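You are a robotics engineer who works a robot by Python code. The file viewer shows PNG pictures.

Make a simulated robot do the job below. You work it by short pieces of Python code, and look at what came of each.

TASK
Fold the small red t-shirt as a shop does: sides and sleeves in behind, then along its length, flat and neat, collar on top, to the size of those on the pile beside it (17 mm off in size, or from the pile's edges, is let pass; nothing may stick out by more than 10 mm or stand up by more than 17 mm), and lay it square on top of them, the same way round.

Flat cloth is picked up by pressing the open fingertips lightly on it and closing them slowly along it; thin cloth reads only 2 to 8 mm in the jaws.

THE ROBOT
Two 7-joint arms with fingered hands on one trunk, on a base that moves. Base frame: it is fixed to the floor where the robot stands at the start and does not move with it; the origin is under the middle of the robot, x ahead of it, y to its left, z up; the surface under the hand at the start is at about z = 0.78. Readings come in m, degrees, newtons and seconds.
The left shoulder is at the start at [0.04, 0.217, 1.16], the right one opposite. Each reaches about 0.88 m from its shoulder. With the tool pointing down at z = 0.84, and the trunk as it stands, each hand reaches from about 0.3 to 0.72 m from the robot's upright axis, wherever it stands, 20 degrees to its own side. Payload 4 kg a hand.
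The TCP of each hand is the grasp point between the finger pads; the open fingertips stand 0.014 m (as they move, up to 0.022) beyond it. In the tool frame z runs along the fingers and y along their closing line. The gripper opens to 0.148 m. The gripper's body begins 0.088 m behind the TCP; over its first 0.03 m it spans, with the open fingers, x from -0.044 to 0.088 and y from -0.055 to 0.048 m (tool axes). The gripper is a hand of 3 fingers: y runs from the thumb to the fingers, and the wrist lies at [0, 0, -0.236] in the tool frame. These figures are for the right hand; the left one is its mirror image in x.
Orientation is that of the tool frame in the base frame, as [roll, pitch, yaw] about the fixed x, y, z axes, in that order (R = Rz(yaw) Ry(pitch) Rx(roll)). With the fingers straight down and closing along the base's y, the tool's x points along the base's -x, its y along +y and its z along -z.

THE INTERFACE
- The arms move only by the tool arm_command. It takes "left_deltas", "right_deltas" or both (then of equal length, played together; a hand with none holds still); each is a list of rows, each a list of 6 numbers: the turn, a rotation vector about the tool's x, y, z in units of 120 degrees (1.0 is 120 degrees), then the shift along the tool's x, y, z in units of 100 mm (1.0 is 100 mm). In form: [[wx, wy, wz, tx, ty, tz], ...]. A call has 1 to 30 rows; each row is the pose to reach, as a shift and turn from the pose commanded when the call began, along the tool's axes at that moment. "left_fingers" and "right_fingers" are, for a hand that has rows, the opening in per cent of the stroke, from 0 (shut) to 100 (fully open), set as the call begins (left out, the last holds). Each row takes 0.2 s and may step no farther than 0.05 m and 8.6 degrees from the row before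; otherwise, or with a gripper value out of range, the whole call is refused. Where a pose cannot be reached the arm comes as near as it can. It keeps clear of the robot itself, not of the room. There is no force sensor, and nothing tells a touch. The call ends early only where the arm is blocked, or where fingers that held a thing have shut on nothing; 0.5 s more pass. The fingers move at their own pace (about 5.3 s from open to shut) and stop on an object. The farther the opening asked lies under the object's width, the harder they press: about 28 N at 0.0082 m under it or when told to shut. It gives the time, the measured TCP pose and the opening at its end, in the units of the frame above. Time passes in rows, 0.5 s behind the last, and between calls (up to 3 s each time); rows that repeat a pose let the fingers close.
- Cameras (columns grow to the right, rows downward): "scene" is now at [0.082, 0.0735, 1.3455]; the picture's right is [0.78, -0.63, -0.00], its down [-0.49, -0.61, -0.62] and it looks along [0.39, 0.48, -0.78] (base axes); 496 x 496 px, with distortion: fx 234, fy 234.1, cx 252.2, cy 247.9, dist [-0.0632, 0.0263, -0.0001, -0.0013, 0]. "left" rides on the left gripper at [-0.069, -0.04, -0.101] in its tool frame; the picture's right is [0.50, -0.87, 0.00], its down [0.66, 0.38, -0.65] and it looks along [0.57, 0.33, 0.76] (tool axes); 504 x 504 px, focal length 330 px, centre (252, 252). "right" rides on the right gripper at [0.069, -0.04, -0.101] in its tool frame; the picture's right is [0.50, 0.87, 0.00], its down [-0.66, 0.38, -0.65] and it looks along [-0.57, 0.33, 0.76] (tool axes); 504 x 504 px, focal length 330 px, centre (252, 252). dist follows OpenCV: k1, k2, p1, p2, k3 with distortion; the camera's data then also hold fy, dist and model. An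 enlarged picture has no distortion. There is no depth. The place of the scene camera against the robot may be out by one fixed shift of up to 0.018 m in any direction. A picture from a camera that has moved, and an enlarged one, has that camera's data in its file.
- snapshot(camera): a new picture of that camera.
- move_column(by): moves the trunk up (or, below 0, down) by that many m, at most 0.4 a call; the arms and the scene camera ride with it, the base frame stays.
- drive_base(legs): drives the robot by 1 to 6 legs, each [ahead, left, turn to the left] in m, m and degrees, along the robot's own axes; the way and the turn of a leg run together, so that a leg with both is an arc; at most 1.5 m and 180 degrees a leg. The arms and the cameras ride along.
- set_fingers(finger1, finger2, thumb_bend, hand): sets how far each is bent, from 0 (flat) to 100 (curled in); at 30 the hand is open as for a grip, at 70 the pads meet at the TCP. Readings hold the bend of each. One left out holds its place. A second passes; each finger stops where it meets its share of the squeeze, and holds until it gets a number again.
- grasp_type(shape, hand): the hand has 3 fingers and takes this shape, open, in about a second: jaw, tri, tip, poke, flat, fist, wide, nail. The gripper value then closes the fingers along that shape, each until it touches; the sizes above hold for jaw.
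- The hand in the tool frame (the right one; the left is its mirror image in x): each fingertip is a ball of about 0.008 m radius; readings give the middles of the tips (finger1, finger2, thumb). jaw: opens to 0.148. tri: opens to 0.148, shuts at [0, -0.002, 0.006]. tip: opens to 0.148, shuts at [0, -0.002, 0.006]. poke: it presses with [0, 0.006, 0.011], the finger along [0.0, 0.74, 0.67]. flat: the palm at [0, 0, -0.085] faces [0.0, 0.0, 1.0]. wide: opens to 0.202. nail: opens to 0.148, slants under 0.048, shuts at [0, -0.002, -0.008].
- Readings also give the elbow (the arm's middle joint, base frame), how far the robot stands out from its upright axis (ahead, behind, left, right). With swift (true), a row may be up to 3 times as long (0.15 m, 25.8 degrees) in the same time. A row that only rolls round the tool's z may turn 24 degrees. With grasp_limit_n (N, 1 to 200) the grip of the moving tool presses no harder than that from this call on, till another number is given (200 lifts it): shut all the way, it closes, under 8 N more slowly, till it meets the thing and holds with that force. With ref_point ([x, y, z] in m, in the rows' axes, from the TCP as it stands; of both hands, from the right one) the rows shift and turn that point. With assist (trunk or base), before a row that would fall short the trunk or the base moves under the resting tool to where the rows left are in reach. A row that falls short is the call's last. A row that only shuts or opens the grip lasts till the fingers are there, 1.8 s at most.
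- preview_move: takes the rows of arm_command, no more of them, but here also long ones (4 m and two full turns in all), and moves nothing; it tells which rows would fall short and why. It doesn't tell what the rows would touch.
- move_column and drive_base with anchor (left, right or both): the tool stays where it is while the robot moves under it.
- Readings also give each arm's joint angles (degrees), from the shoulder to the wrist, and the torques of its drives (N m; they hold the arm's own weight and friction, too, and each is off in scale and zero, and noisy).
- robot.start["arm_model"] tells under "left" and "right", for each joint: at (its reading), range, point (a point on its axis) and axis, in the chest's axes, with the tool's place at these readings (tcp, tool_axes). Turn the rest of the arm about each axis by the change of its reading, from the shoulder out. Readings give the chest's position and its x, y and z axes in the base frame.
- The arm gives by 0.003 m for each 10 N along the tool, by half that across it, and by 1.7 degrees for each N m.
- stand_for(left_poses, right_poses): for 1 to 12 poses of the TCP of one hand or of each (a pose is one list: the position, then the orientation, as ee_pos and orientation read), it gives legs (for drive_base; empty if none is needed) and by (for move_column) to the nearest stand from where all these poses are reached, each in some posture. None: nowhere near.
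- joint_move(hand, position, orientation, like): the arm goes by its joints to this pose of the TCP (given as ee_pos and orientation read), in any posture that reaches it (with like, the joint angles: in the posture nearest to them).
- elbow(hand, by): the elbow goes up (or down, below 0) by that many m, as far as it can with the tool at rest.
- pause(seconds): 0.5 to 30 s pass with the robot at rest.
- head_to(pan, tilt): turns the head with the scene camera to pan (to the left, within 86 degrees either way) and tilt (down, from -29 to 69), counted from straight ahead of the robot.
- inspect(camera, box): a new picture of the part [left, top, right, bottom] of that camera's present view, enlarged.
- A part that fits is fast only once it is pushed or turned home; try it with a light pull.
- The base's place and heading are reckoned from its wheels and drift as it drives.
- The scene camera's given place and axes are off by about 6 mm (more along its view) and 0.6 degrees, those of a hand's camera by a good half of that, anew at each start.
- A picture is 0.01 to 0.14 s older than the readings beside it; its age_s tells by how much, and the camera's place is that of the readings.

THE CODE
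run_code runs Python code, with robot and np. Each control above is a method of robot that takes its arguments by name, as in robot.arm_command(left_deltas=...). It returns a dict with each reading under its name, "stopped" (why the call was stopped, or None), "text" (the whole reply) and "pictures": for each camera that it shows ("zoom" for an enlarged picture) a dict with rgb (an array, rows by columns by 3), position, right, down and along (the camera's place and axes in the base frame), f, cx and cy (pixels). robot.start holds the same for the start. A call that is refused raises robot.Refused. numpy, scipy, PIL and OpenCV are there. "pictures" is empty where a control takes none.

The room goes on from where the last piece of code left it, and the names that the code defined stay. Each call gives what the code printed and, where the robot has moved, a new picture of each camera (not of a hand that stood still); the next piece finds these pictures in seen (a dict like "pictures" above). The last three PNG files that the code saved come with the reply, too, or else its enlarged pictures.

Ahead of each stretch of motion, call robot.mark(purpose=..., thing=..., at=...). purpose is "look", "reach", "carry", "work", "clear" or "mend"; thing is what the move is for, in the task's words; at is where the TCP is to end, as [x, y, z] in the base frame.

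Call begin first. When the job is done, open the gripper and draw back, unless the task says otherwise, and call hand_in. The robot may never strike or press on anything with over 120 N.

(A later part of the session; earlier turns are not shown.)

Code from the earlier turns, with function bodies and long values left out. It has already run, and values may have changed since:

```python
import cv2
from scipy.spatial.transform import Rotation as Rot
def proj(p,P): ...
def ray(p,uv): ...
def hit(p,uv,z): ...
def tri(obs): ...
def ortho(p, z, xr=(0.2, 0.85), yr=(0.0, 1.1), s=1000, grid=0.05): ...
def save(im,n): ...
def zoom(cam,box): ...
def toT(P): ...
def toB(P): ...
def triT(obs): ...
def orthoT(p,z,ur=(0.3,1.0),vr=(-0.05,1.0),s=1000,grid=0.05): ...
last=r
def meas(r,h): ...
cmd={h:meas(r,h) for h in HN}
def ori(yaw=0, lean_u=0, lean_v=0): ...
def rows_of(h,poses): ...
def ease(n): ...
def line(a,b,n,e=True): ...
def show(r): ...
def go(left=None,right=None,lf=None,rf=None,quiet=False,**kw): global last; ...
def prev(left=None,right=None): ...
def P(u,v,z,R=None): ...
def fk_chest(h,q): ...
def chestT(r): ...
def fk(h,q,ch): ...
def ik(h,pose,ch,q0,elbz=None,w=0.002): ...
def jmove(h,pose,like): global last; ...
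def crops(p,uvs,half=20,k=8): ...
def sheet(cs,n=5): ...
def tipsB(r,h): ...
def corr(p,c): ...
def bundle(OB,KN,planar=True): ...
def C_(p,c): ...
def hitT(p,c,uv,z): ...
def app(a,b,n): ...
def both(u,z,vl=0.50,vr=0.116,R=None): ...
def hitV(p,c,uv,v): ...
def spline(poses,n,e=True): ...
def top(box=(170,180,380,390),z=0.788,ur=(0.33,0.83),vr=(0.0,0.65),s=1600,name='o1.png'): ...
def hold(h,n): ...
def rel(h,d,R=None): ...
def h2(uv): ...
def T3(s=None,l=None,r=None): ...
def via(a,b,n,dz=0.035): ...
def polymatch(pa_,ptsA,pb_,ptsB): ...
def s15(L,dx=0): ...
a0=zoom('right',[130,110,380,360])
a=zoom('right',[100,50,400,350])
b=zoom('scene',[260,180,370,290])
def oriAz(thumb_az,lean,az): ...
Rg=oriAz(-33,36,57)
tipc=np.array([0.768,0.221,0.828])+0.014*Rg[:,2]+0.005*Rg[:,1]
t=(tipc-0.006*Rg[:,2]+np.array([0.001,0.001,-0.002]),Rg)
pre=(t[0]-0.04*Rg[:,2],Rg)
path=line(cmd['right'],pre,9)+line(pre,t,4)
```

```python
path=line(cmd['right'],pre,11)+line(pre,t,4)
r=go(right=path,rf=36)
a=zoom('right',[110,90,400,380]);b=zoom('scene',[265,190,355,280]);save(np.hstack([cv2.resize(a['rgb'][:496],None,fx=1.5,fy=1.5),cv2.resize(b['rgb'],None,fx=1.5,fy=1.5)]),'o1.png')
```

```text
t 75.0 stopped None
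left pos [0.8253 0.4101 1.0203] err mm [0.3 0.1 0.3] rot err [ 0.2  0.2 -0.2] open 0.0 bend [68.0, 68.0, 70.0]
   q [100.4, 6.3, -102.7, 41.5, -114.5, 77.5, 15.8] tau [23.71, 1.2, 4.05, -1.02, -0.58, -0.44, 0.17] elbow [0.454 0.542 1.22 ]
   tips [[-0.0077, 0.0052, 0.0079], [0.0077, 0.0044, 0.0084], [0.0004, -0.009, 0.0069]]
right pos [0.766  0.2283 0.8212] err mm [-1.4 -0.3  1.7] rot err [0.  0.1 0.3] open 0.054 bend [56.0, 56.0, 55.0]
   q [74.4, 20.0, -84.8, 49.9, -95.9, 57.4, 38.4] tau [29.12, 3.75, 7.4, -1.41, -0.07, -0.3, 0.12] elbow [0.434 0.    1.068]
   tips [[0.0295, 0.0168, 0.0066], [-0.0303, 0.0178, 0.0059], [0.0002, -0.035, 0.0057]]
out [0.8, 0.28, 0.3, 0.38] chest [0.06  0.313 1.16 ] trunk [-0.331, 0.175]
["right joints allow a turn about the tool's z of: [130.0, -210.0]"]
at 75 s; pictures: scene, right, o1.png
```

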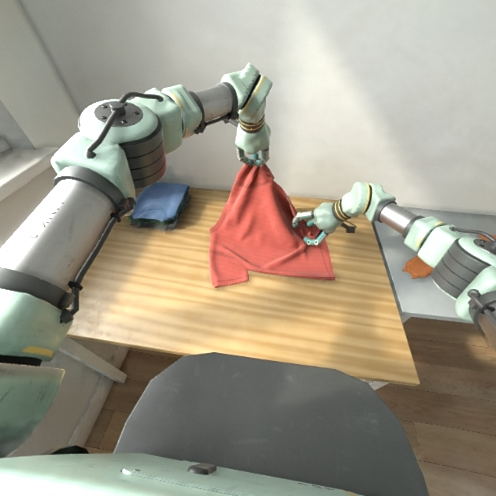

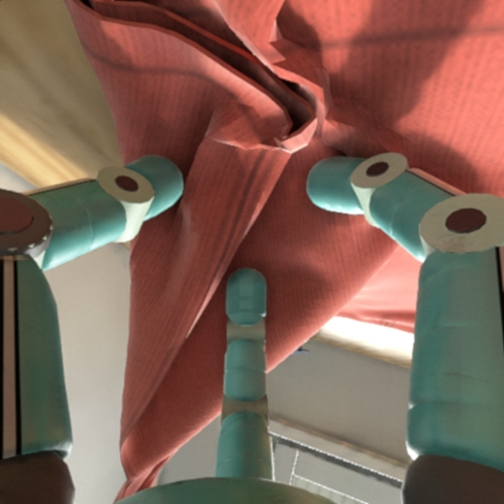

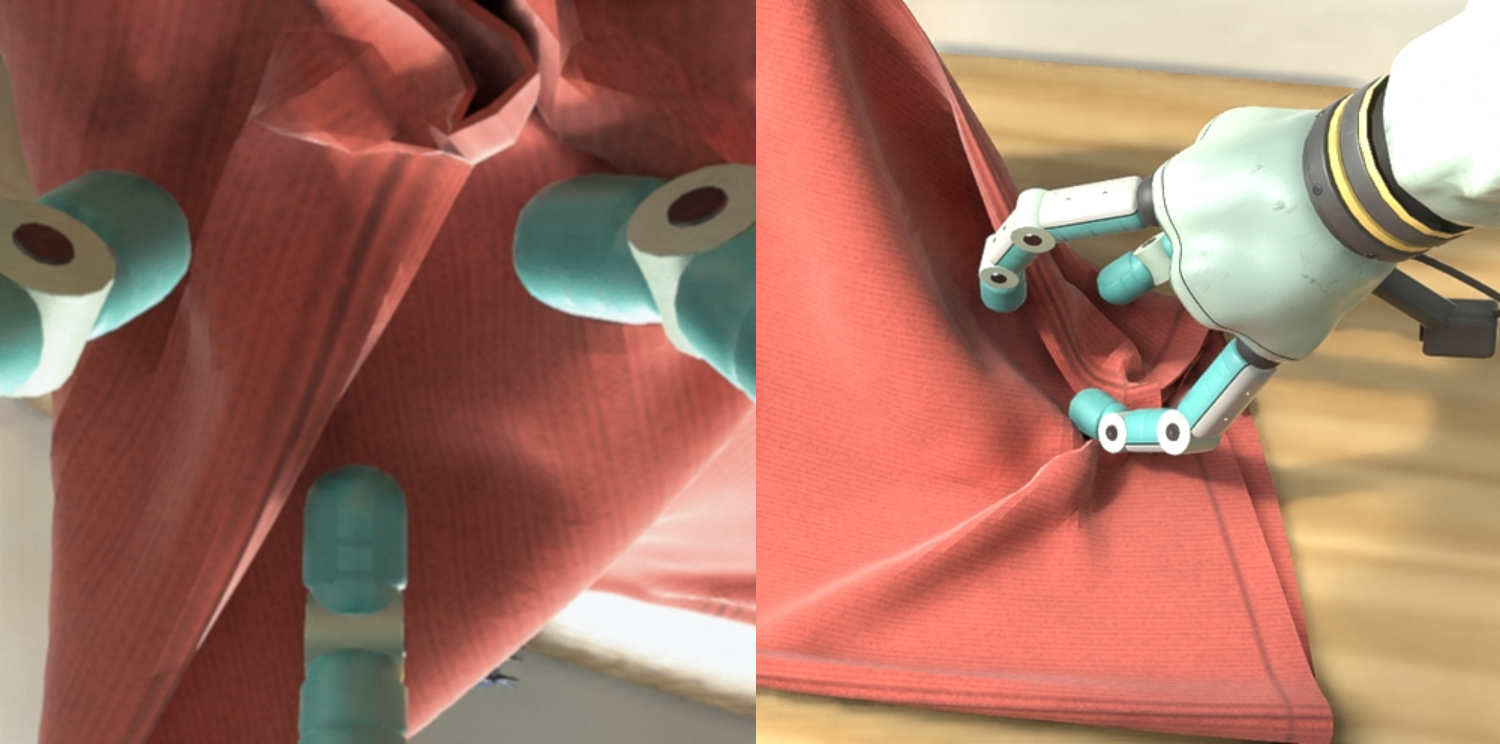

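```python
A_=C_(a,'right');B_=C_(b,'scene')
o=polymatch(A_,s15([(425,195),(375,290),(325,390),(275,480),(215,610)]),B_,s15([(1130,398),(1092,378),(1068,345),(1050,315),(1030,275),(1000,215),(970,130)],756))
p,R=meas(last,'right')
for X_,e in o: print(((X_-p)@R*1000).round(0))
```

```text
(283.3333333333333, 130.0) (array([0.7597, 0.2189, 0.7953]), 0.0)
(250.0, 193.33333333333334) (array([0.7655, 0.2309, 0.8059]), 0.0001)
(216.66666666666666, 260.0) (array([0.7714, 0.2425, 0.82  ]), 0.0)
(183.33333333333334, 320.0) (array([0.7777, 0.2529, 0.8347]), 0.0001)
(143.33333333333334, 406.6666666666667) (array([0.785 , 0.268 , 0.8578]), 0.0001)
[24.  0. 14.]
[ 7.  2. 13.]
[-11.   3.  10.]
[-30.   3.   5.]
[-57.   6.  -4.]
at 75 s; pictures: none, as the robot has not moved
```

```python
hz=np.array([np.cos(np.radians(57)),np.sin(np.radians(57)),0])
t2=rel('right',0.010*Rg[:,2]+0.014*hz)
r=go(right=line(cmd['right'],t2,5,e=False)+[t2]*5,rf=0,grasp_limit_n=12)
a=zoom('right',[110,90,400,380]);b=zoom('scene',[265,190,355,280]);save(np.hstack([cv2.resize(a['rgb'][:496],None,fx=1.5,fy=1.5),cv2.resize(b['rgb'],None,fx=1.5,fy=1.5)]),'o1.png')
```

```text
t 77.5 stopped None
left pos [0.8253 0.4102 1.0203] err mm [0.3 0.2 0.3] rot err [ 0.2  0.2 -0.2] open 0.0 bend [68.0, 68.0, 70.0]
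   q [100.4, 6.3, -102.7, 41.5, -114.5, 77.5, 15.8] tau [23.77, 1.54, 4.33, -1.44, -0.53, -0.42, 0.17] elbow [0.454 0.542 1.22 ]
   tips [[-0.0077, 0.0052, 0.0079], [0.0077, 0.0044, 0.0084], [0.0004, -0.009, 0.0069]]
right pos [0.7772 0.2447 0.8127] err mm [-1.  -0.6  1.3] rot err [0.  0.  0.2] open 0.0 bend [69.0, 69.0, 70.0]
   q [73.9, 15.1, -84.0, 41.7, -94.4, 57.9, 34.0] tau [29.53, 4.16, 6.17, -1.04, -0.02, -0.17, 0.15] elbow [0.44  0.032 1.064]
   tips [[0.0061, 0.0055, 0.0092], [-0.0061, 0.0053, 0.0089], [-0.0004, -0.0112, 0.0077]]
out [0.8, 0.28, 0.3, 0.35] chest [0.06  0.313 1.16 ] trunk [-0.331, 0.175]
["right joints allow a turn about the tool's z of: [140.0, -200.0]"]
at 78 s; pictures: scene, right, o1.png
```

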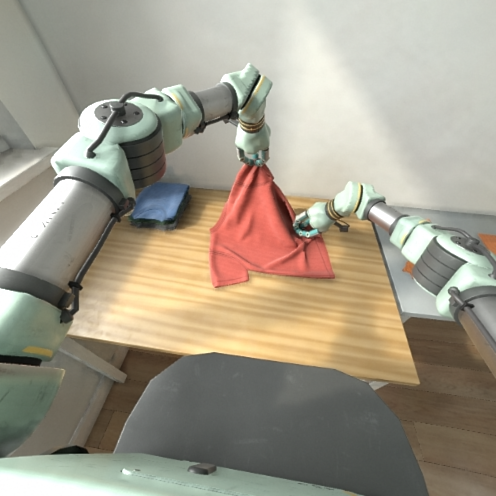

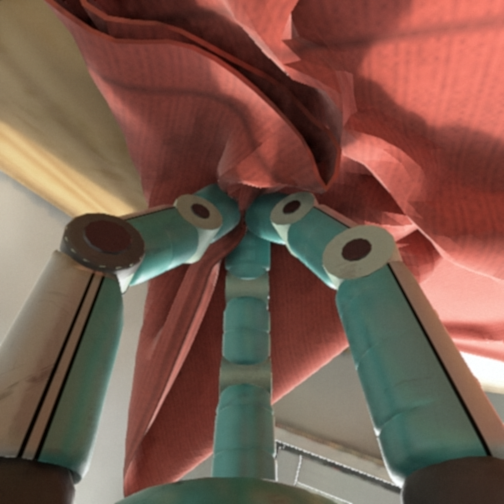

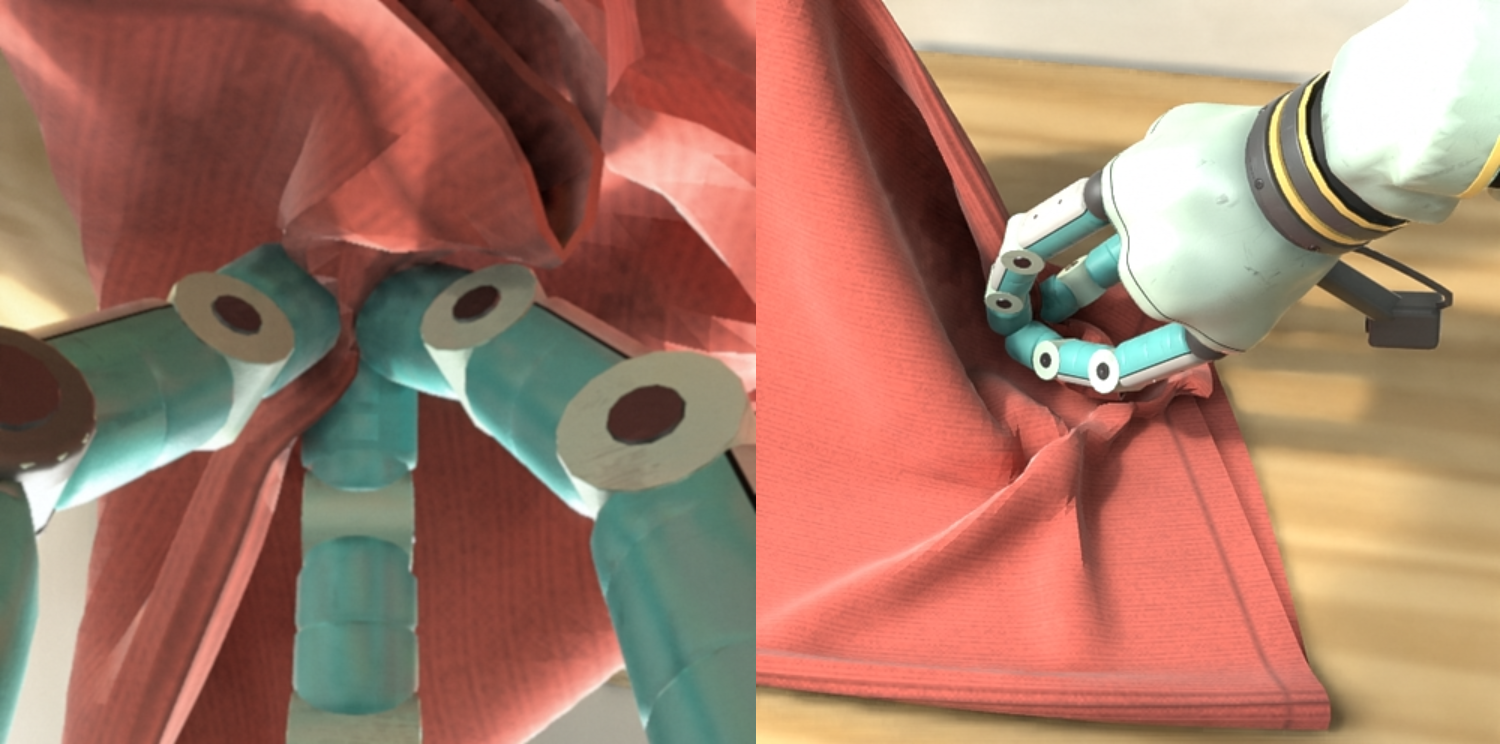

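```python
robot.mark(purpose='mend',thing='red t-shirt (hang it out by its far side)',at=list(toB([0.77,0.135,0.97])))
tl_=P(0.775,0.42,1.04,ori(lean_u=18));tr_=P(0.775,0.14,0.97,ori(lean_u=18))
pl=line(cmd['left'],tl_,12);pr=spline([cmd['right'],P(0.785,0.19,0.89,oriAz(-16,25,35)),tr_],12)
prev(pl,pr)
r=go(left=pl,right=pr)
b=zoom('scene',[180,130,390,340])
```

```text
every row is in reach
left fingertips at the last pose, as now bent (base frame): [[0.657, 0.591, 1.031], [0.66, 0.576, 1.031], [0.671, 0.586, 1.036]]
right fingertips at the last pose, as now bent (base frame): [[0.721, 0.304, 0.962], [0.72, 0.315, 0.963], [0.734, 0.312, 0.967]]
t 80.6 stopped None
left pos [0.7751 0.4194 1.0402] err mm [ 0.1 -0.6  0.2] rot err [ 0.1  0.2 -0.1] open 0.0 bend [68.0, 68.0, 70.0]
   q [104.7, 7.4, -104.4, 42.2, -108.8, 92.6, 6.6] tau [22.95, 1.28, 3.56, -2.24, -0.47, -0.18, 0.1] elbow [0.449 0.548 1.247]
   tips [[-0.0077, 0.0052, 0.0079], [0.0077, 0.0044, 0.0084], [0.0004, -0.009, 0.0069]]
right pos [0.7737 0.1396 0.9717] err mm [-1.3 -0.4  1.7] rot err [-0.2  0.3 -0. ] open 0.0 bend [70.0, 69.0, 70.0]
   q [100.1, 17.5, -106.7, 52.4, -108.5, 83.4, 10.9] tau [30.22, 3.68, 6.83, -3.87, -0.81, -0.09, 0.07] elbow [0.446 0.015 1.215]
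   tips [[0.0056, 0.0047, 0.0085], [-0.0067, 0.0042, 0.0086], [-0.0007, -0.0096, 0.0085]]
out [0.76, 0.28, 0.31, 0.38] chest [0.06  0.313 1.16 ] trunk [-0.331, 0.175]
["left joints allow a turn about the tool's z of: [170.0, -170.0]", "right joints allow a turn about the tool's z of: [170.0, -180.0]"]
at 81 s; pictures: scene, right, left, 127_zoom.png
```

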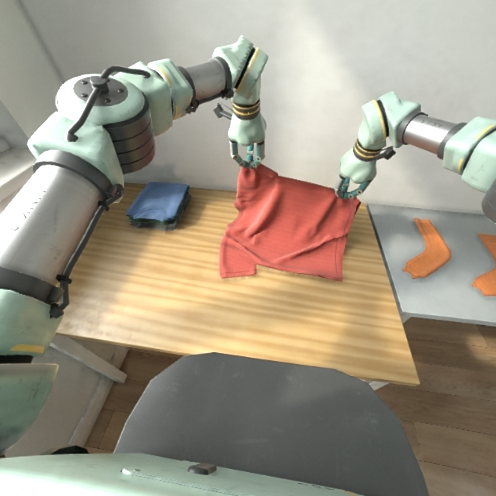

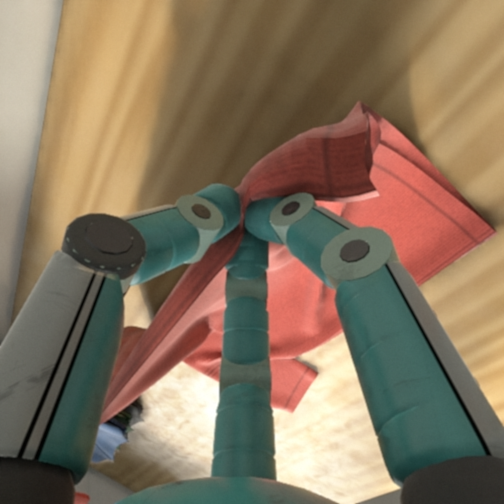

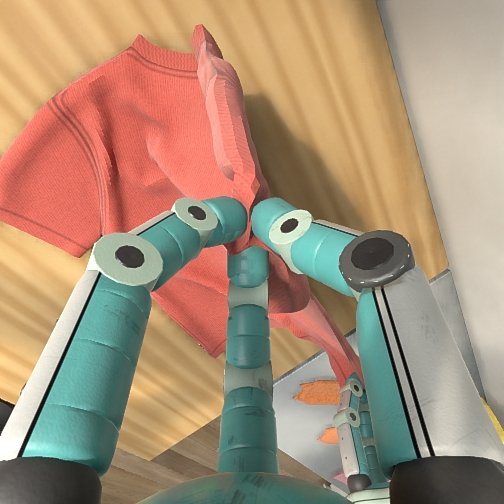

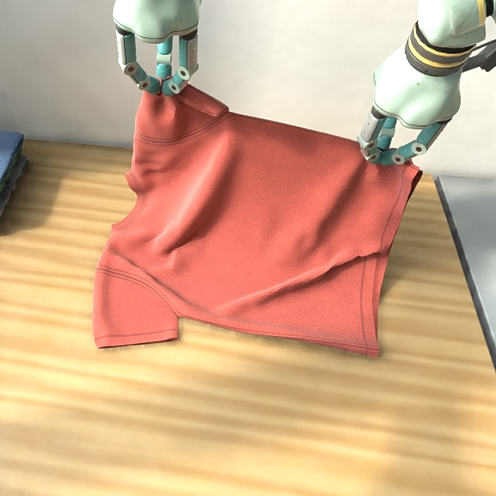

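```python
def side(u,z,lean=0,vl=0.43,vr=0.145,dz=0.065,du=0): return P(u+du,vl,z+dz,ori(lean_u=lean)),P(u,vr,z,ori(lean_u=lean))
pts=[(0.72,1.09,18),(0.60,1.20,12),(0.48,1.235,5),(0.38,1.23,0),(0.37,1.19,0),(0.46,1.10,0),(0.6,0.96,0),(0.77,0.81,15)]
prev([side(*p)[0] for p in pts],[side(*p)[1] for p in pts])
ch=chestT(last)
for h,i in(('left',0),('right',1)):
    q=np.array(last[h+'_joint angles'])
    for p in pts:
        q,e,el=ik(h,side(*p)[i],ch,q); print(h,p,q.round(0),round(e,4),el.round(2))
```

```text
every row is in reach
left fingertips at the last pose, as now bent (base frame): [[0.649, 0.599, 0.866], [0.652, 0.585, 0.866], [0.664, 0.595, 0.871]]
right fingertips at the last pose, as now bent (base frame): [[0.715, 0.308, 0.802], [0.714, 0.319, 0.803], [0.728, 0.316, 0.806]]
left (0.72, 1.09, 18) [ 118.   13. -105.   54. -107.  103.    7.] 0.0 [0.42 0.58 1.32]
left (0.6, 1.2, 12) [ 134.   18. -106.   66. -102.  121.    5.] 0.0 [0.36 0.61 1.4 ]
left (0.48, 1.235, 5) [ 143.   23. -103.   81.  -95.  131.   11.] 0.0 [0.31 0.64 1.43]
left (0.38, 1.23, 0) [146.  29. -95.  97. -86. 132.  25.] 0.0 [0.29 0.68 1.44]
left (0.37, 1.19, 0) [142.  31. -92. 106. -84. 125.  35.] 0.0 [0.3  0.69 1.42]
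left (0.46, 1.1, 0) [129.  30. -98. 104. -92. 114.  35.] 0.0 [0.35 0.69 1.37]
left (0.6, 0.96, 0) [ 111.   23. -107.   83. -101.  102.   25.] 0.0 [0.42 0.64 1.28]
left (0.77, 0.81, 15) [  90.    8. -108.   41. -107.   78.   12.] 0.0 [0.46 0.55 1.15]
right (0.72, 1.09, 18) [ 114.   22. -107.   66. -107.   94.   14.] 0.0 [ 0.42 -0.02  1.29]
right (0.6, 1.2, 12) [ 130.   27. -107.   81. -101.  111.   14.] 0.0 [ 0.36 -0.05  1.37]
right (0.48, 1.235, 5) [ 139.   33. -104.   96.  -94.  121.   19.] 0.0 [ 0.31 -0.08  1.4 ]
right (0.38, 1.23, 0) [143.  38. -98. 111. -85. 123.  31.] 0.0 [ 0.28 -0.11  1.4 ]
right (0.37, 1.19, 0) [139.  40. -96. 119. -84. 117.  40.] 0.0 [ 0.29 -0.12  1.38]
right (0.46, 1.1, 0) [ 126.   38. -104.  114.  -95.  106.   38.] 0.0 [ 0.35 -0.11  1.33]
right (0.6, 0.96, 0) [ 107.   29. -111.   88. -103.   93.   26.] 0.0 [ 0.42 -0.06  1.25]
right (0.77, 0.81, 15) [  84.   11. -109.   38. -104.   70.   10.] 0.0 [0.46 0.05 1.11]
at 81 s; pictures: scene
```

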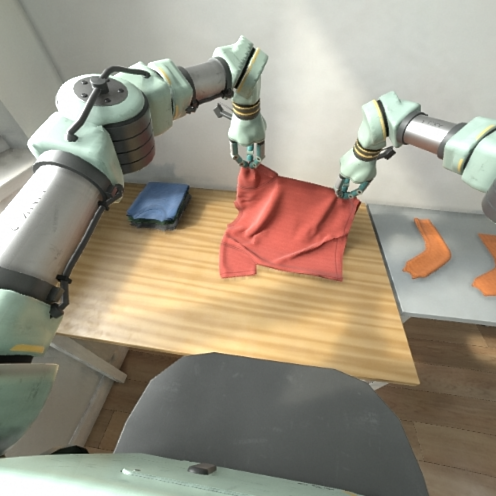

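```python
robot.mark(purpose='mend',thing='red t-shirt (hang it smooth)',at=list(toB([0.52,0.43,1.295])))
way=[(0.73,1.09,20),(0.655,1.205,20),(0.52,1.235,7)]
r=go(left=spline([cmd['left']]+[side(*p)[0] for p in way],16),right=spline([cmd['right']]+[side(*p)[1] for p in way],16))
```

```text
t 84.9 stopped None
left pos [0.5194 0.43   1.3004] err mm [-0.6 -0.   0.4] rot err [-0.1  0.2 -0.1] open 0.0 bend [68.0, 68.0, 70.0]
   q [141.8, 20.1, -105.2, 74.0, -96.9, 129.5, 6.0] tau [14.87, 0.01, 3.87, -4.21, -0.38, 0.0, 0.1] elbow [0.318 0.629 1.434]
   tips [[-0.0077, 0.0052, 0.0079], [0.0077, 0.0044, 0.0084], [0.0004, -0.009, 0.0069]]
right pos [0.5183 0.1446 1.2366] err mm [-1.7 -0.4  1.6] rot err [-0.  -0.1  0. ] open 0.0 bend [70.0, 69.0, 70.0]
   q [138.3, 31.2, -105.7, 89.7, -96.6, 120.2, 14.8] tau [17.8, 1.7, 6.65, -5.16, -0.57, 0.03, 0.08] elbow [ 0.317 -0.067  1.4  ]
   tips [[0.0048, 0.0049, 0.0078], [-0.0067, 0.0042, 0.0086], [-0.0007, -0.0096, 0.0085]]
out [0.52, 0.28, 0.39, 0.46] chest [0.058 0.313 1.16 ] trunk [-0.331, 0.175]
["left joints allow a turn about the tool's z of: [170.0, -170.0]", "right joints allow a turn about the tool's z of: [160.0, -180.0]"]
at 85 s; pictures: scene, right, left
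```

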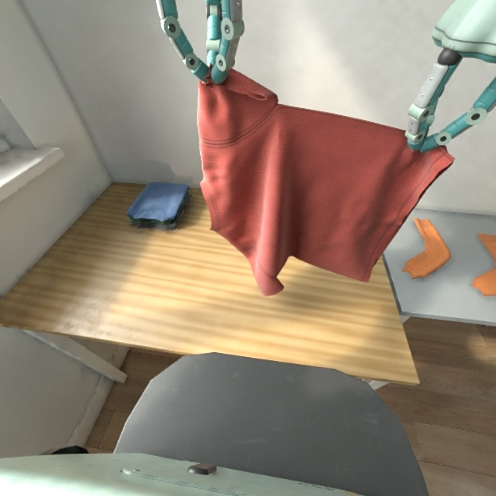

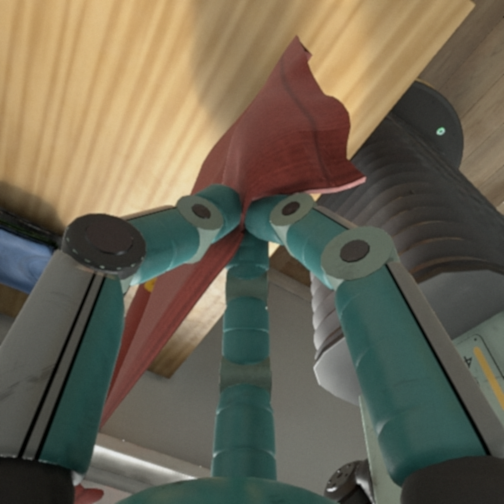

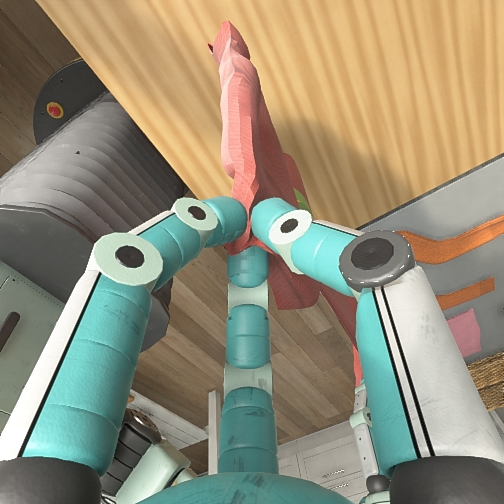

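```python
def front(p,u,vr=(-0.02,0.62),zr=(0.76,1.34),s=1500,grid=0.05):
    M=np.array([[0,0,1],[0,1,0],[-1,0,0]],float) # x'=z, y'=v, z'=-u
    q=dict(p)
    for k in('position','right','down','along'): q[k]=M@toT(p[k])
    return ortho(q,-u,zr,vr,s,grid)
b=zoom('scene',[180,50,470,340]); save(front(C_(b,'scene'),0.52),'o1.png')
b2=zoom('scene',[185,160,335,310]); save(b2['rgb'],'o2.png')
```

```text
at 89 s; pictures: o1.png, o2.png
```

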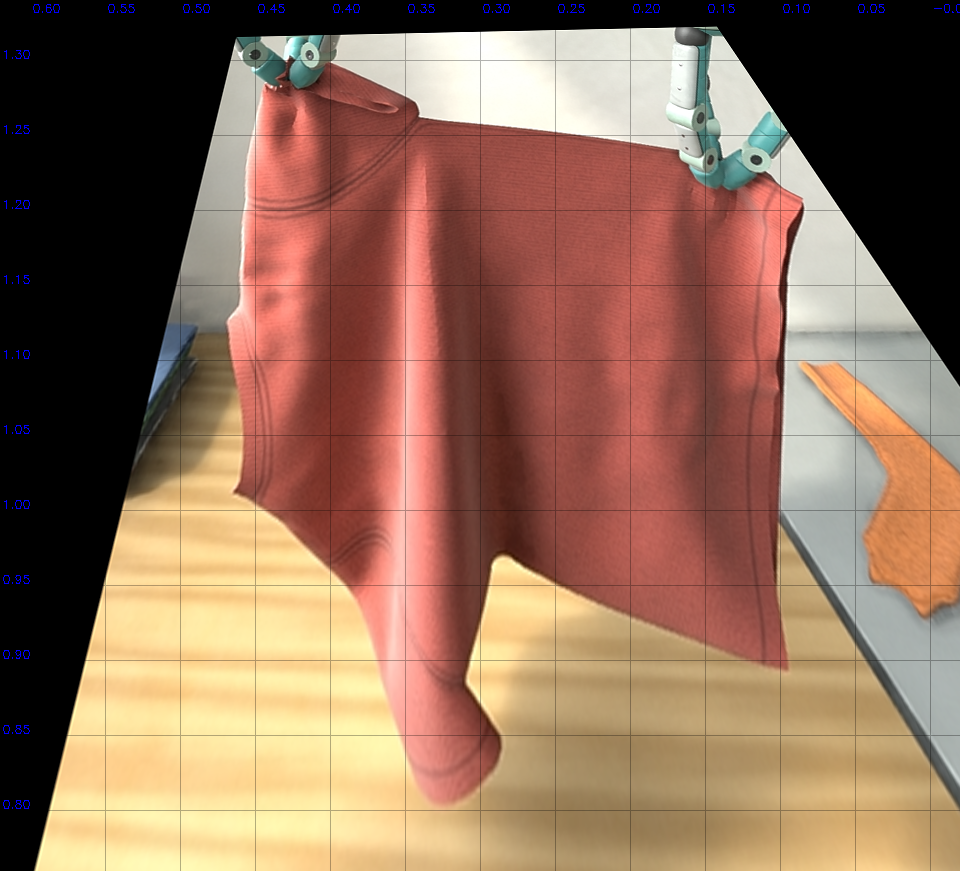

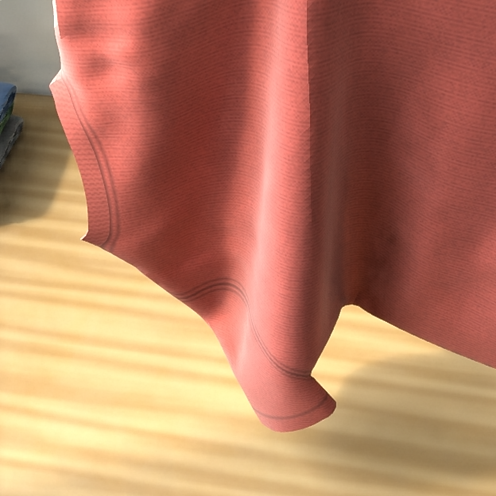

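```python
l_,r_=P(0.42,0.425,1.305),P(0.42,0.158,1.232)
r=go(left=line(cmd['left'],l_,9),right=line(cmd['right'],r_,9))
b=zoom('scene',[120,20,496,396]); save(front(C_(b,'scene'),0.42),'o1.png')
```

```text
t 91.4 stopped None
left pos [0.4192 0.425  1.3053] err mm [-0.8 -0.   0.3] rot err [ 0.   0.2 -0.1] open 0.0 bend [68.0, 68.0, 70.0]
   q [145.0, 24.6, -98.3, 87.2, -91.3, 136.1, 15.4] tau [12.27, -0.89, 3.7, -4.01, -0.35, -0.05, 0.17] elbow [0.294 0.656 1.44 ]
   tips [[-0.0077, 0.0052, 0.0079], [0.0077, 0.0044, 0.0084], [0.0004, -0.009, 0.0069]]
right pos [0.4174 0.1575 1.2338] err mm [-2.6 -0.5  1.8] rot err [-0.1  0.   0. ] open 0.0 bend [70.0, 69.0, 70.0]
   q [140.8, 34.8, -99.5, 103.8, -88.7, 124.3, 25.9] tau [15.93, 2.17, 6.67, -5.06, -0.35, 0.09, 0.11] elbow [ 0.297 -0.087  1.403]
   tips [[0.0048, 0.0049, 0.0078], [-0.0067, 0.0042, 0.0086], [-0.0007, -0.0096, 0.0085]]
out [0.43, 0.28, 0.41, 0.47] chest [0.057 0.313 1.16 ] trunk [-0.331, 0.175]
["left joints allow a turn about the tool's z of: [180.0, -160.0]", "right joints allow a turn about the tool's z of: [150.0, -190.0]"]
at 92 s; pictures: scene, right, left, o1.png
```

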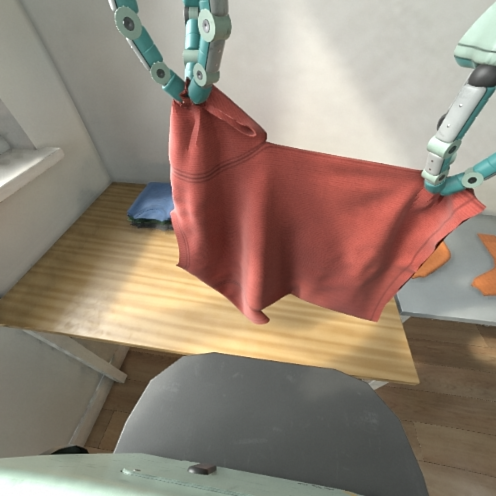

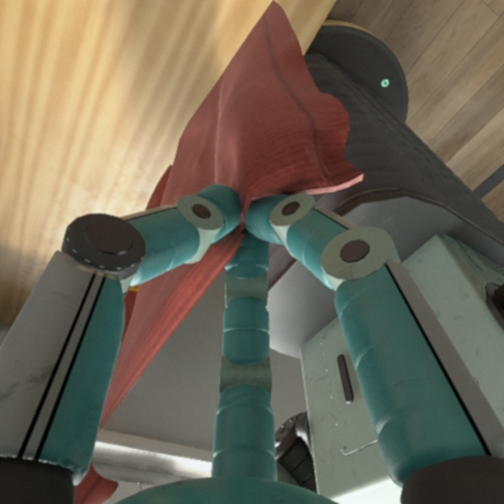

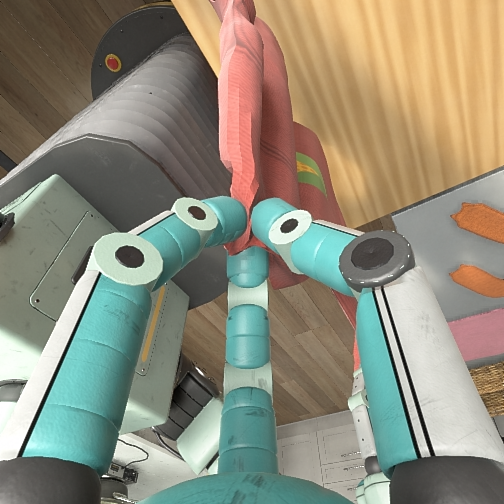

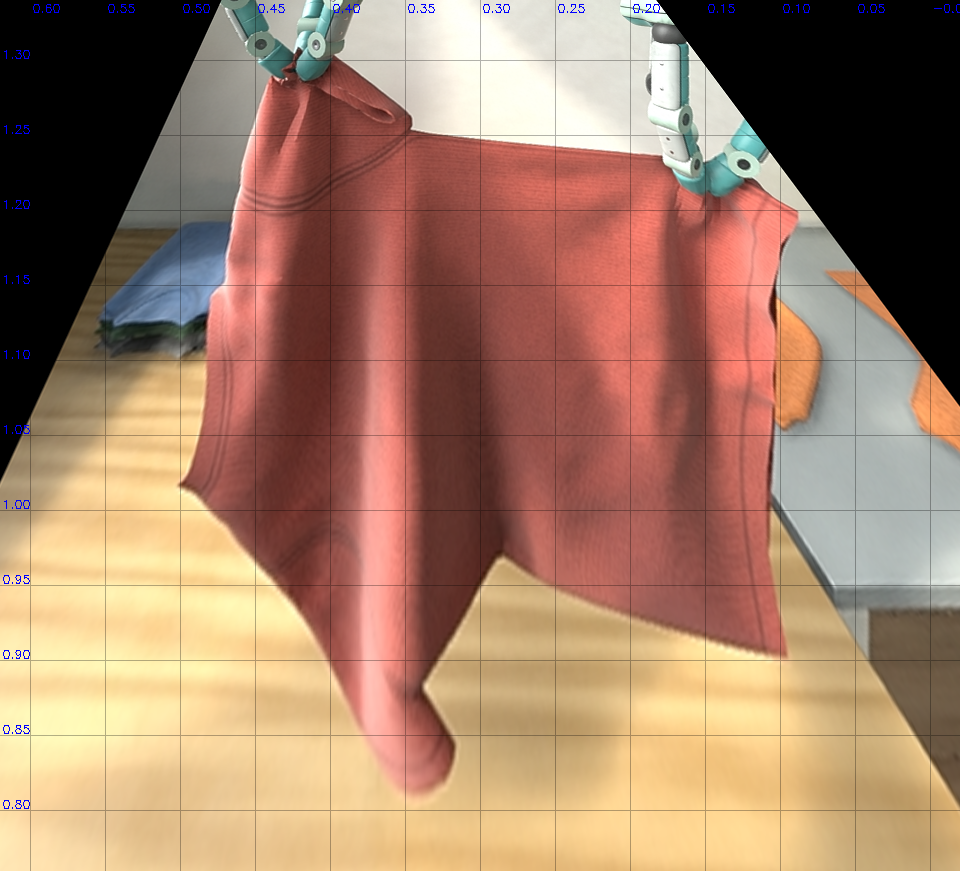

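```python
l_,r_=P(0.385,0.42,1.312),P(0.385,0.169,1.228)
r=go(left=line(cmd['left'],l_,6),right=line(cmd['right'],r_,6))
b=zoom('scene',[100,0,496,396]); save(front(C_(b,'scene'),0.385),'o1.png')
```

```text
t 95.4 stopped None
left pos [0.3846 0.4199 1.3123] err mm [-0.4 -0.1  0.3] rot err [ 0.   0.2 -0.1] open 0.0 bend [68.0, 68.0, 70.0]
   q [146.6, 25.5, -94.8, 91.4, -88.6, 136.5, 20.6] tau [11.74, -0.69, 3.71, -4.54, -0.24, 0.01, 0.19] elbow [0.283 0.66  1.445]
   tips [[-0.0077, 0.0052, 0.0079], [0.0077, 0.0044, 0.0084], [0.0004, -0.009, 0.0069]]
right pos [0.3831 0.1685 1.2299] err mm [-1.9 -0.5  1.9] rot err [-0.1  0.   0. ] open 0.0 bend [70.0, 69.0, 70.0]
   q [140.9, 35.3, -95.3, 109.8, -85.2, 122.4, 33.9] tau [13.59, 1.55, 6.37, -5.48, -0.35, -0.1, 0.13] elbow [ 0.294 -0.09   1.404]
   tips [[0.0048, 0.0049, 0.0078], [-0.0067, 0.0042, 0.0086], [-0.0007, -0.0096, 0.0085]]
out [0.39, 0.28, 0.41, 0.47] chest [0.057 0.314 1.16 ] trunk [-0.331, 0.175]
["left joints allow a turn about the tool's z of: [190.0, -150.0]", "right joints allow a turn about the tool's z of: [140.0, -200.0]"]
at 96 s; pictures: scene, right, left, o1.png
```

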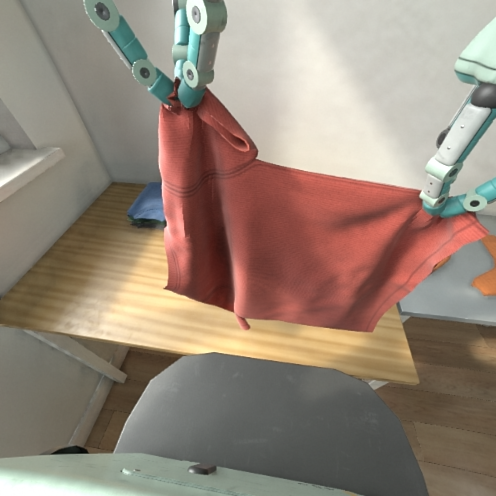

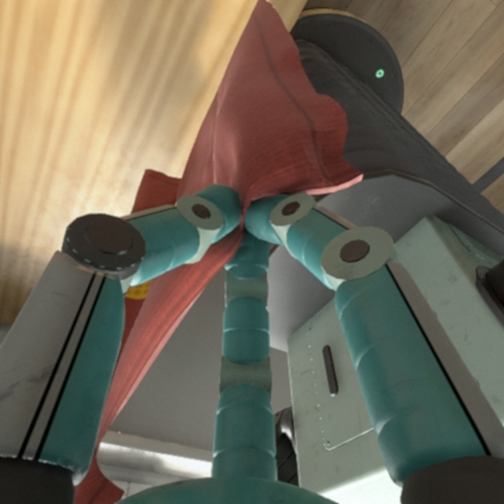

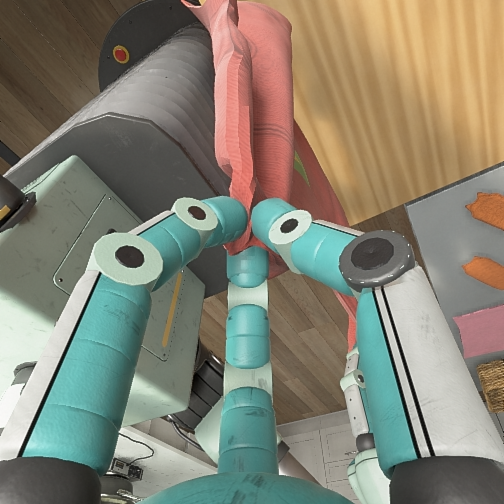

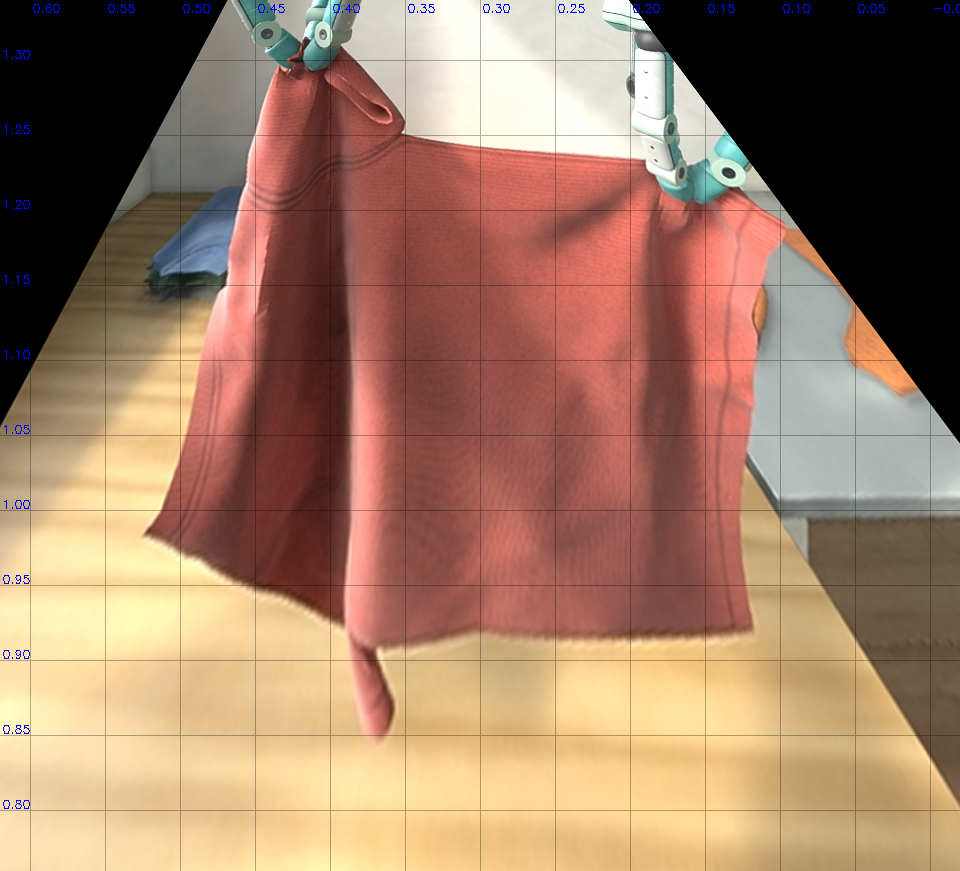

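```python
l_,r_=P(0.385,0.435,1.295),P(0.385,0.161,1.228)
r=go(left=line(cmd['left'],l_,4),right=line(cmd['right'],r_,4))
b=zoom('scene',[100,0,496,396]); save(front(C_(b,'scene'),0.385),'o1.png')
```

```text
t 97.7 stopped None
left pos [0.3852 0.435  1.2949] err mm [ 0.2 -0.  -0.1] rot err [ 0.   0.2 -0.1] open 0.0 bend [68.0, 68.0, 70.0]
   q [145.0, 28.6, -94.1, 95.9, -88.5, 134.3, 23.1] tau [11.17, -0.36, 3.98, -3.67, -0.29, -0.06, 0.21] elbow [0.287 0.679 1.434]
   tips [[-0.0077, 0.0052, 0.0079], [0.0077, 0.0044, 0.0084], [0.0004, -0.009, 0.0069]]
right pos [0.3834 0.1611 1.2292] err mm [-1.6  0.1  1.2] rot err [-0.1  0.   0. ] open 0.0 bend [70.0, 69.0, 70.0]
   q [141.1, 36.4, -95.7, 110.2, -85.6, 123.0, 32.9] tau [14.08, 2.16, 6.04, -5.61, -0.46, 0.1, 0.11] elbow [ 0.291 -0.096  1.402]
   tips [[0.0048, 0.0049, 0.0078], [-0.0067, 0.0042, 0.0086], [-0.0007, -0.0096, 0.0085]]
out [0.39, 0.28, 0.43, 0.48] chest [0.057 0.314 1.16 ] trunk [-0.331, 0.175]
["left joints allow a turn about the tool's z of: [190.0, -150.0]", "right joints allow a turn about the tool's z of: [140.0, -200.0]"]
at 98 s; pictures: scene, right, left, o1.png
```

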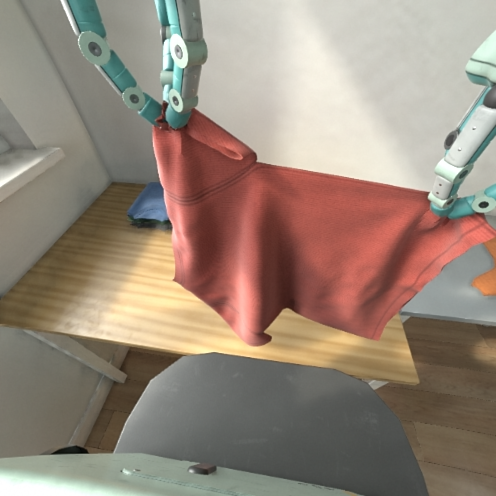

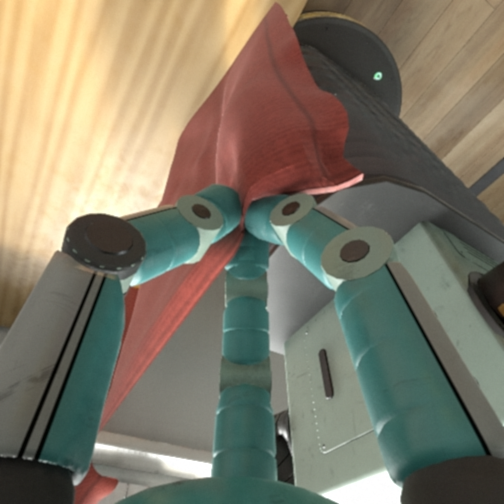

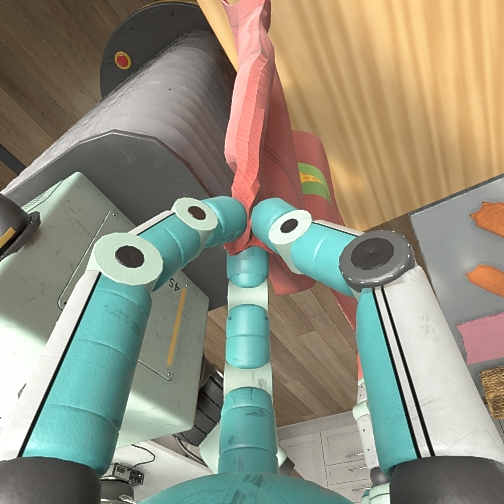

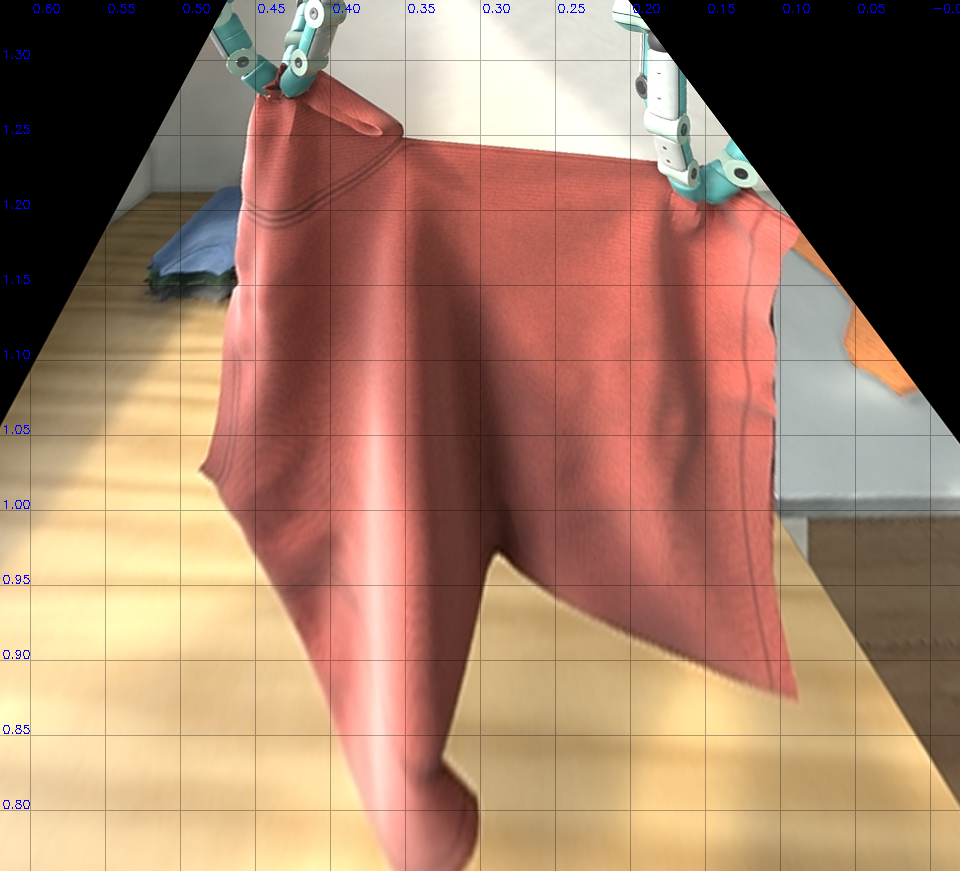

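```python
robot.mark(purpose='mend',thing='red t-shirt (lay it flat, face down)',at=list(toB([0.565,0.43,1.112])))
wl=[P(0.415,0.433,1.257),P(0.49,0.431,1.186),P(0.565,0.43,1.112)]
wr=[P(0.415,0.161,1.186),P(0.487,0.161,1.113),P(0.558,0.161,1.04)]
r=go(left=spline([cmd['left']]+wl,12),right=spline([cmd['right']]+wr,12))
b=zoom('scene',[150,120,420,390])
```

```text
t 101.1 stopped None
left pos [0.5651 0.4303 1.1121] err mm [0.1 0.3 0.1] rot err [ 0.1 -0.1 -0.1] open 0.0 bend [68.0, 68.0, 70.0]
   q [119.8, 24.5, -102.5, 86.6, -100.4, 112.7, 22.6] tau [19.15, 0.81, 6.2, -1.95, -0.32, -0.1, 0.21] elbow [0.395 0.656 1.326]
   tips [[-0.0077, 0.0052, 0.0079], [0.0077, 0.0044, 0.0084], [0.0004, -0.009, 0.0069]]
right pos [0.5563 0.1608 1.0412] err mm [-1.7 -0.2  1.2] rot err [-0.1 -0.   0.1] open 0.0 bend [70.0, 69.0, 70.0]
   q [115.4, 31.4, -106.5, 96.7, -101.3, 102.7, 29.2] tau [22.93, 2.99, 9.03, -3.59, -0.47, 0.0, 0.13] elbow [ 0.392 -0.069  1.293]
   tips [[0.0048, 0.0049, 0.0078], [-0.0067, 0.0042, 0.0086], [-0.0007, -0.0096, 0.0085]]
out [0.57, 0.28, 0.41, 0.46] chest [0.059 0.314 1.16 ] trunk [-0.331, 0.175]
["left joints allow a turn about the tool's z of: [190.0, -180.0]", "right joints allow a turn about the tool's z of: [170.0, -200.0]"]
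at 101 s; pictures: scene, right, left, 145_zoom.png
```

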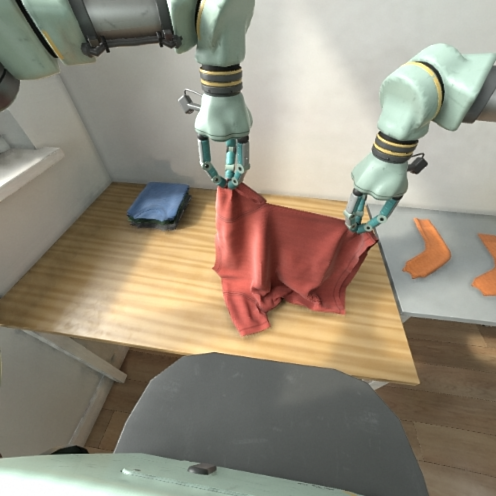

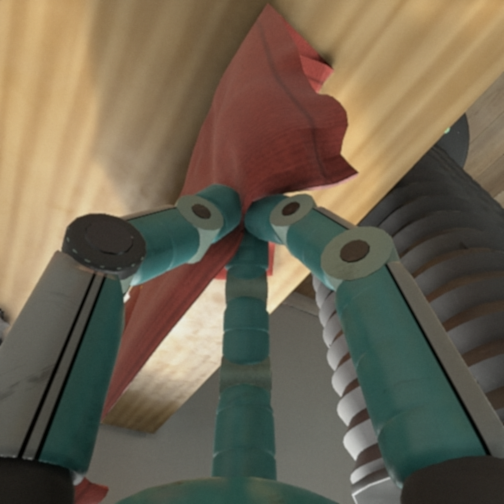

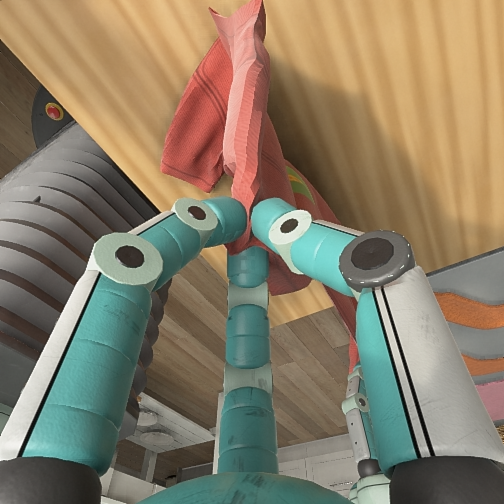

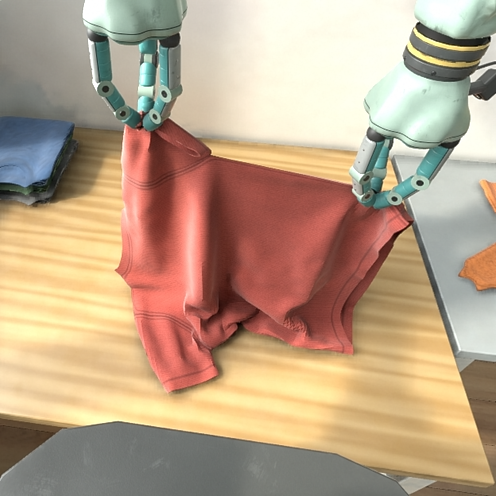

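```python
robot.mark(purpose='mend',thing='red t-shirt (lay it flat, face down)',at=list(toB([0.80,0.43,1.0])))
wl=[P(0.655,0.428,1.112,ori(lean_u=3)),P(0.74,0.426,1.07,ori(lean_u=14)),P(0.805,0.425,1.0,ori(lean_u=29))]
wr=[P(0.64,0.161,1.04),P(0.70,0.161,1.012,ori(lean_u=5)),P(0.752,0.161,0.958,ori(lean_u=15))]
pl=spline([cmd['left']]+wl,12);pr=spline([cmd['right']]+wr,12)
prev(pl,pr)
r=go(left=pl,right=pr)
b=zoom('scene',[170,140,390,360])
```

```text
every row is in reach
left fingertips at the last pose, as now bent (base frame): [[0.687, 0.603, 0.991], [0.69, 0.588, 0.991], [0.7, 0.598, 0.998]]
right fingertips at the last pose, as now bent (base frame): [[0.694, 0.321, 0.95], [0.692, 0.331, 0.951], [0.707, 0.328, 0.954]]
t 104.8 stopped None
left pos [0.8048 0.4248 0.9993] err mm [-0.2 -0.2 -0.7] rot err [ 0.   0.1 -0.2] open 0.0 bend [68.0, 68.0, 70.0]
   q [100.3, 12.4, -104.1, 53.7, -116.3, 76.2, 23.2] tau [23.22, 1.25, 5.09, -1.59, -0.5, -0.42, 0.07] elbow [0.451 0.58  1.219]
   tips [[-0.0077, 0.0052, 0.0079], [0.0077, 0.0044, 0.0084], [0.0004, -0.009, 0.0069]]
right pos [0.751  0.1607 0.9595] err mm [-1.  -0.3  1.5] rot err [0.1 0.  0.2] open 0.0 bend [70.0, 69.0, 70.0]
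   q [100.4, 17.5, -107.9, 57.5, -107.6, 84.2, 15.1] tau [29.1, 3.68, 8.12, -3.42, -0.4, -0.22, 0.06] elbow [0.446 0.015 1.216]
   tips [[0.0048, 0.0049, 0.0078], [-0.0067, 0.0042, 0.0086], [-0.0007, -0.0096, 0.0085]]
out [0.78, 0.28, 0.34, 0.38] chest [0.06  0.314 1.16 ] trunk [-0.331, 0.175]
["left joints allow a turn about the tool's z of: [190.0, -170.0]", "right joints allow a turn about the tool's z of: [160.0, -180.0]"]
at 105 s; pictures: scene, right, left, 149_zoom.png
```

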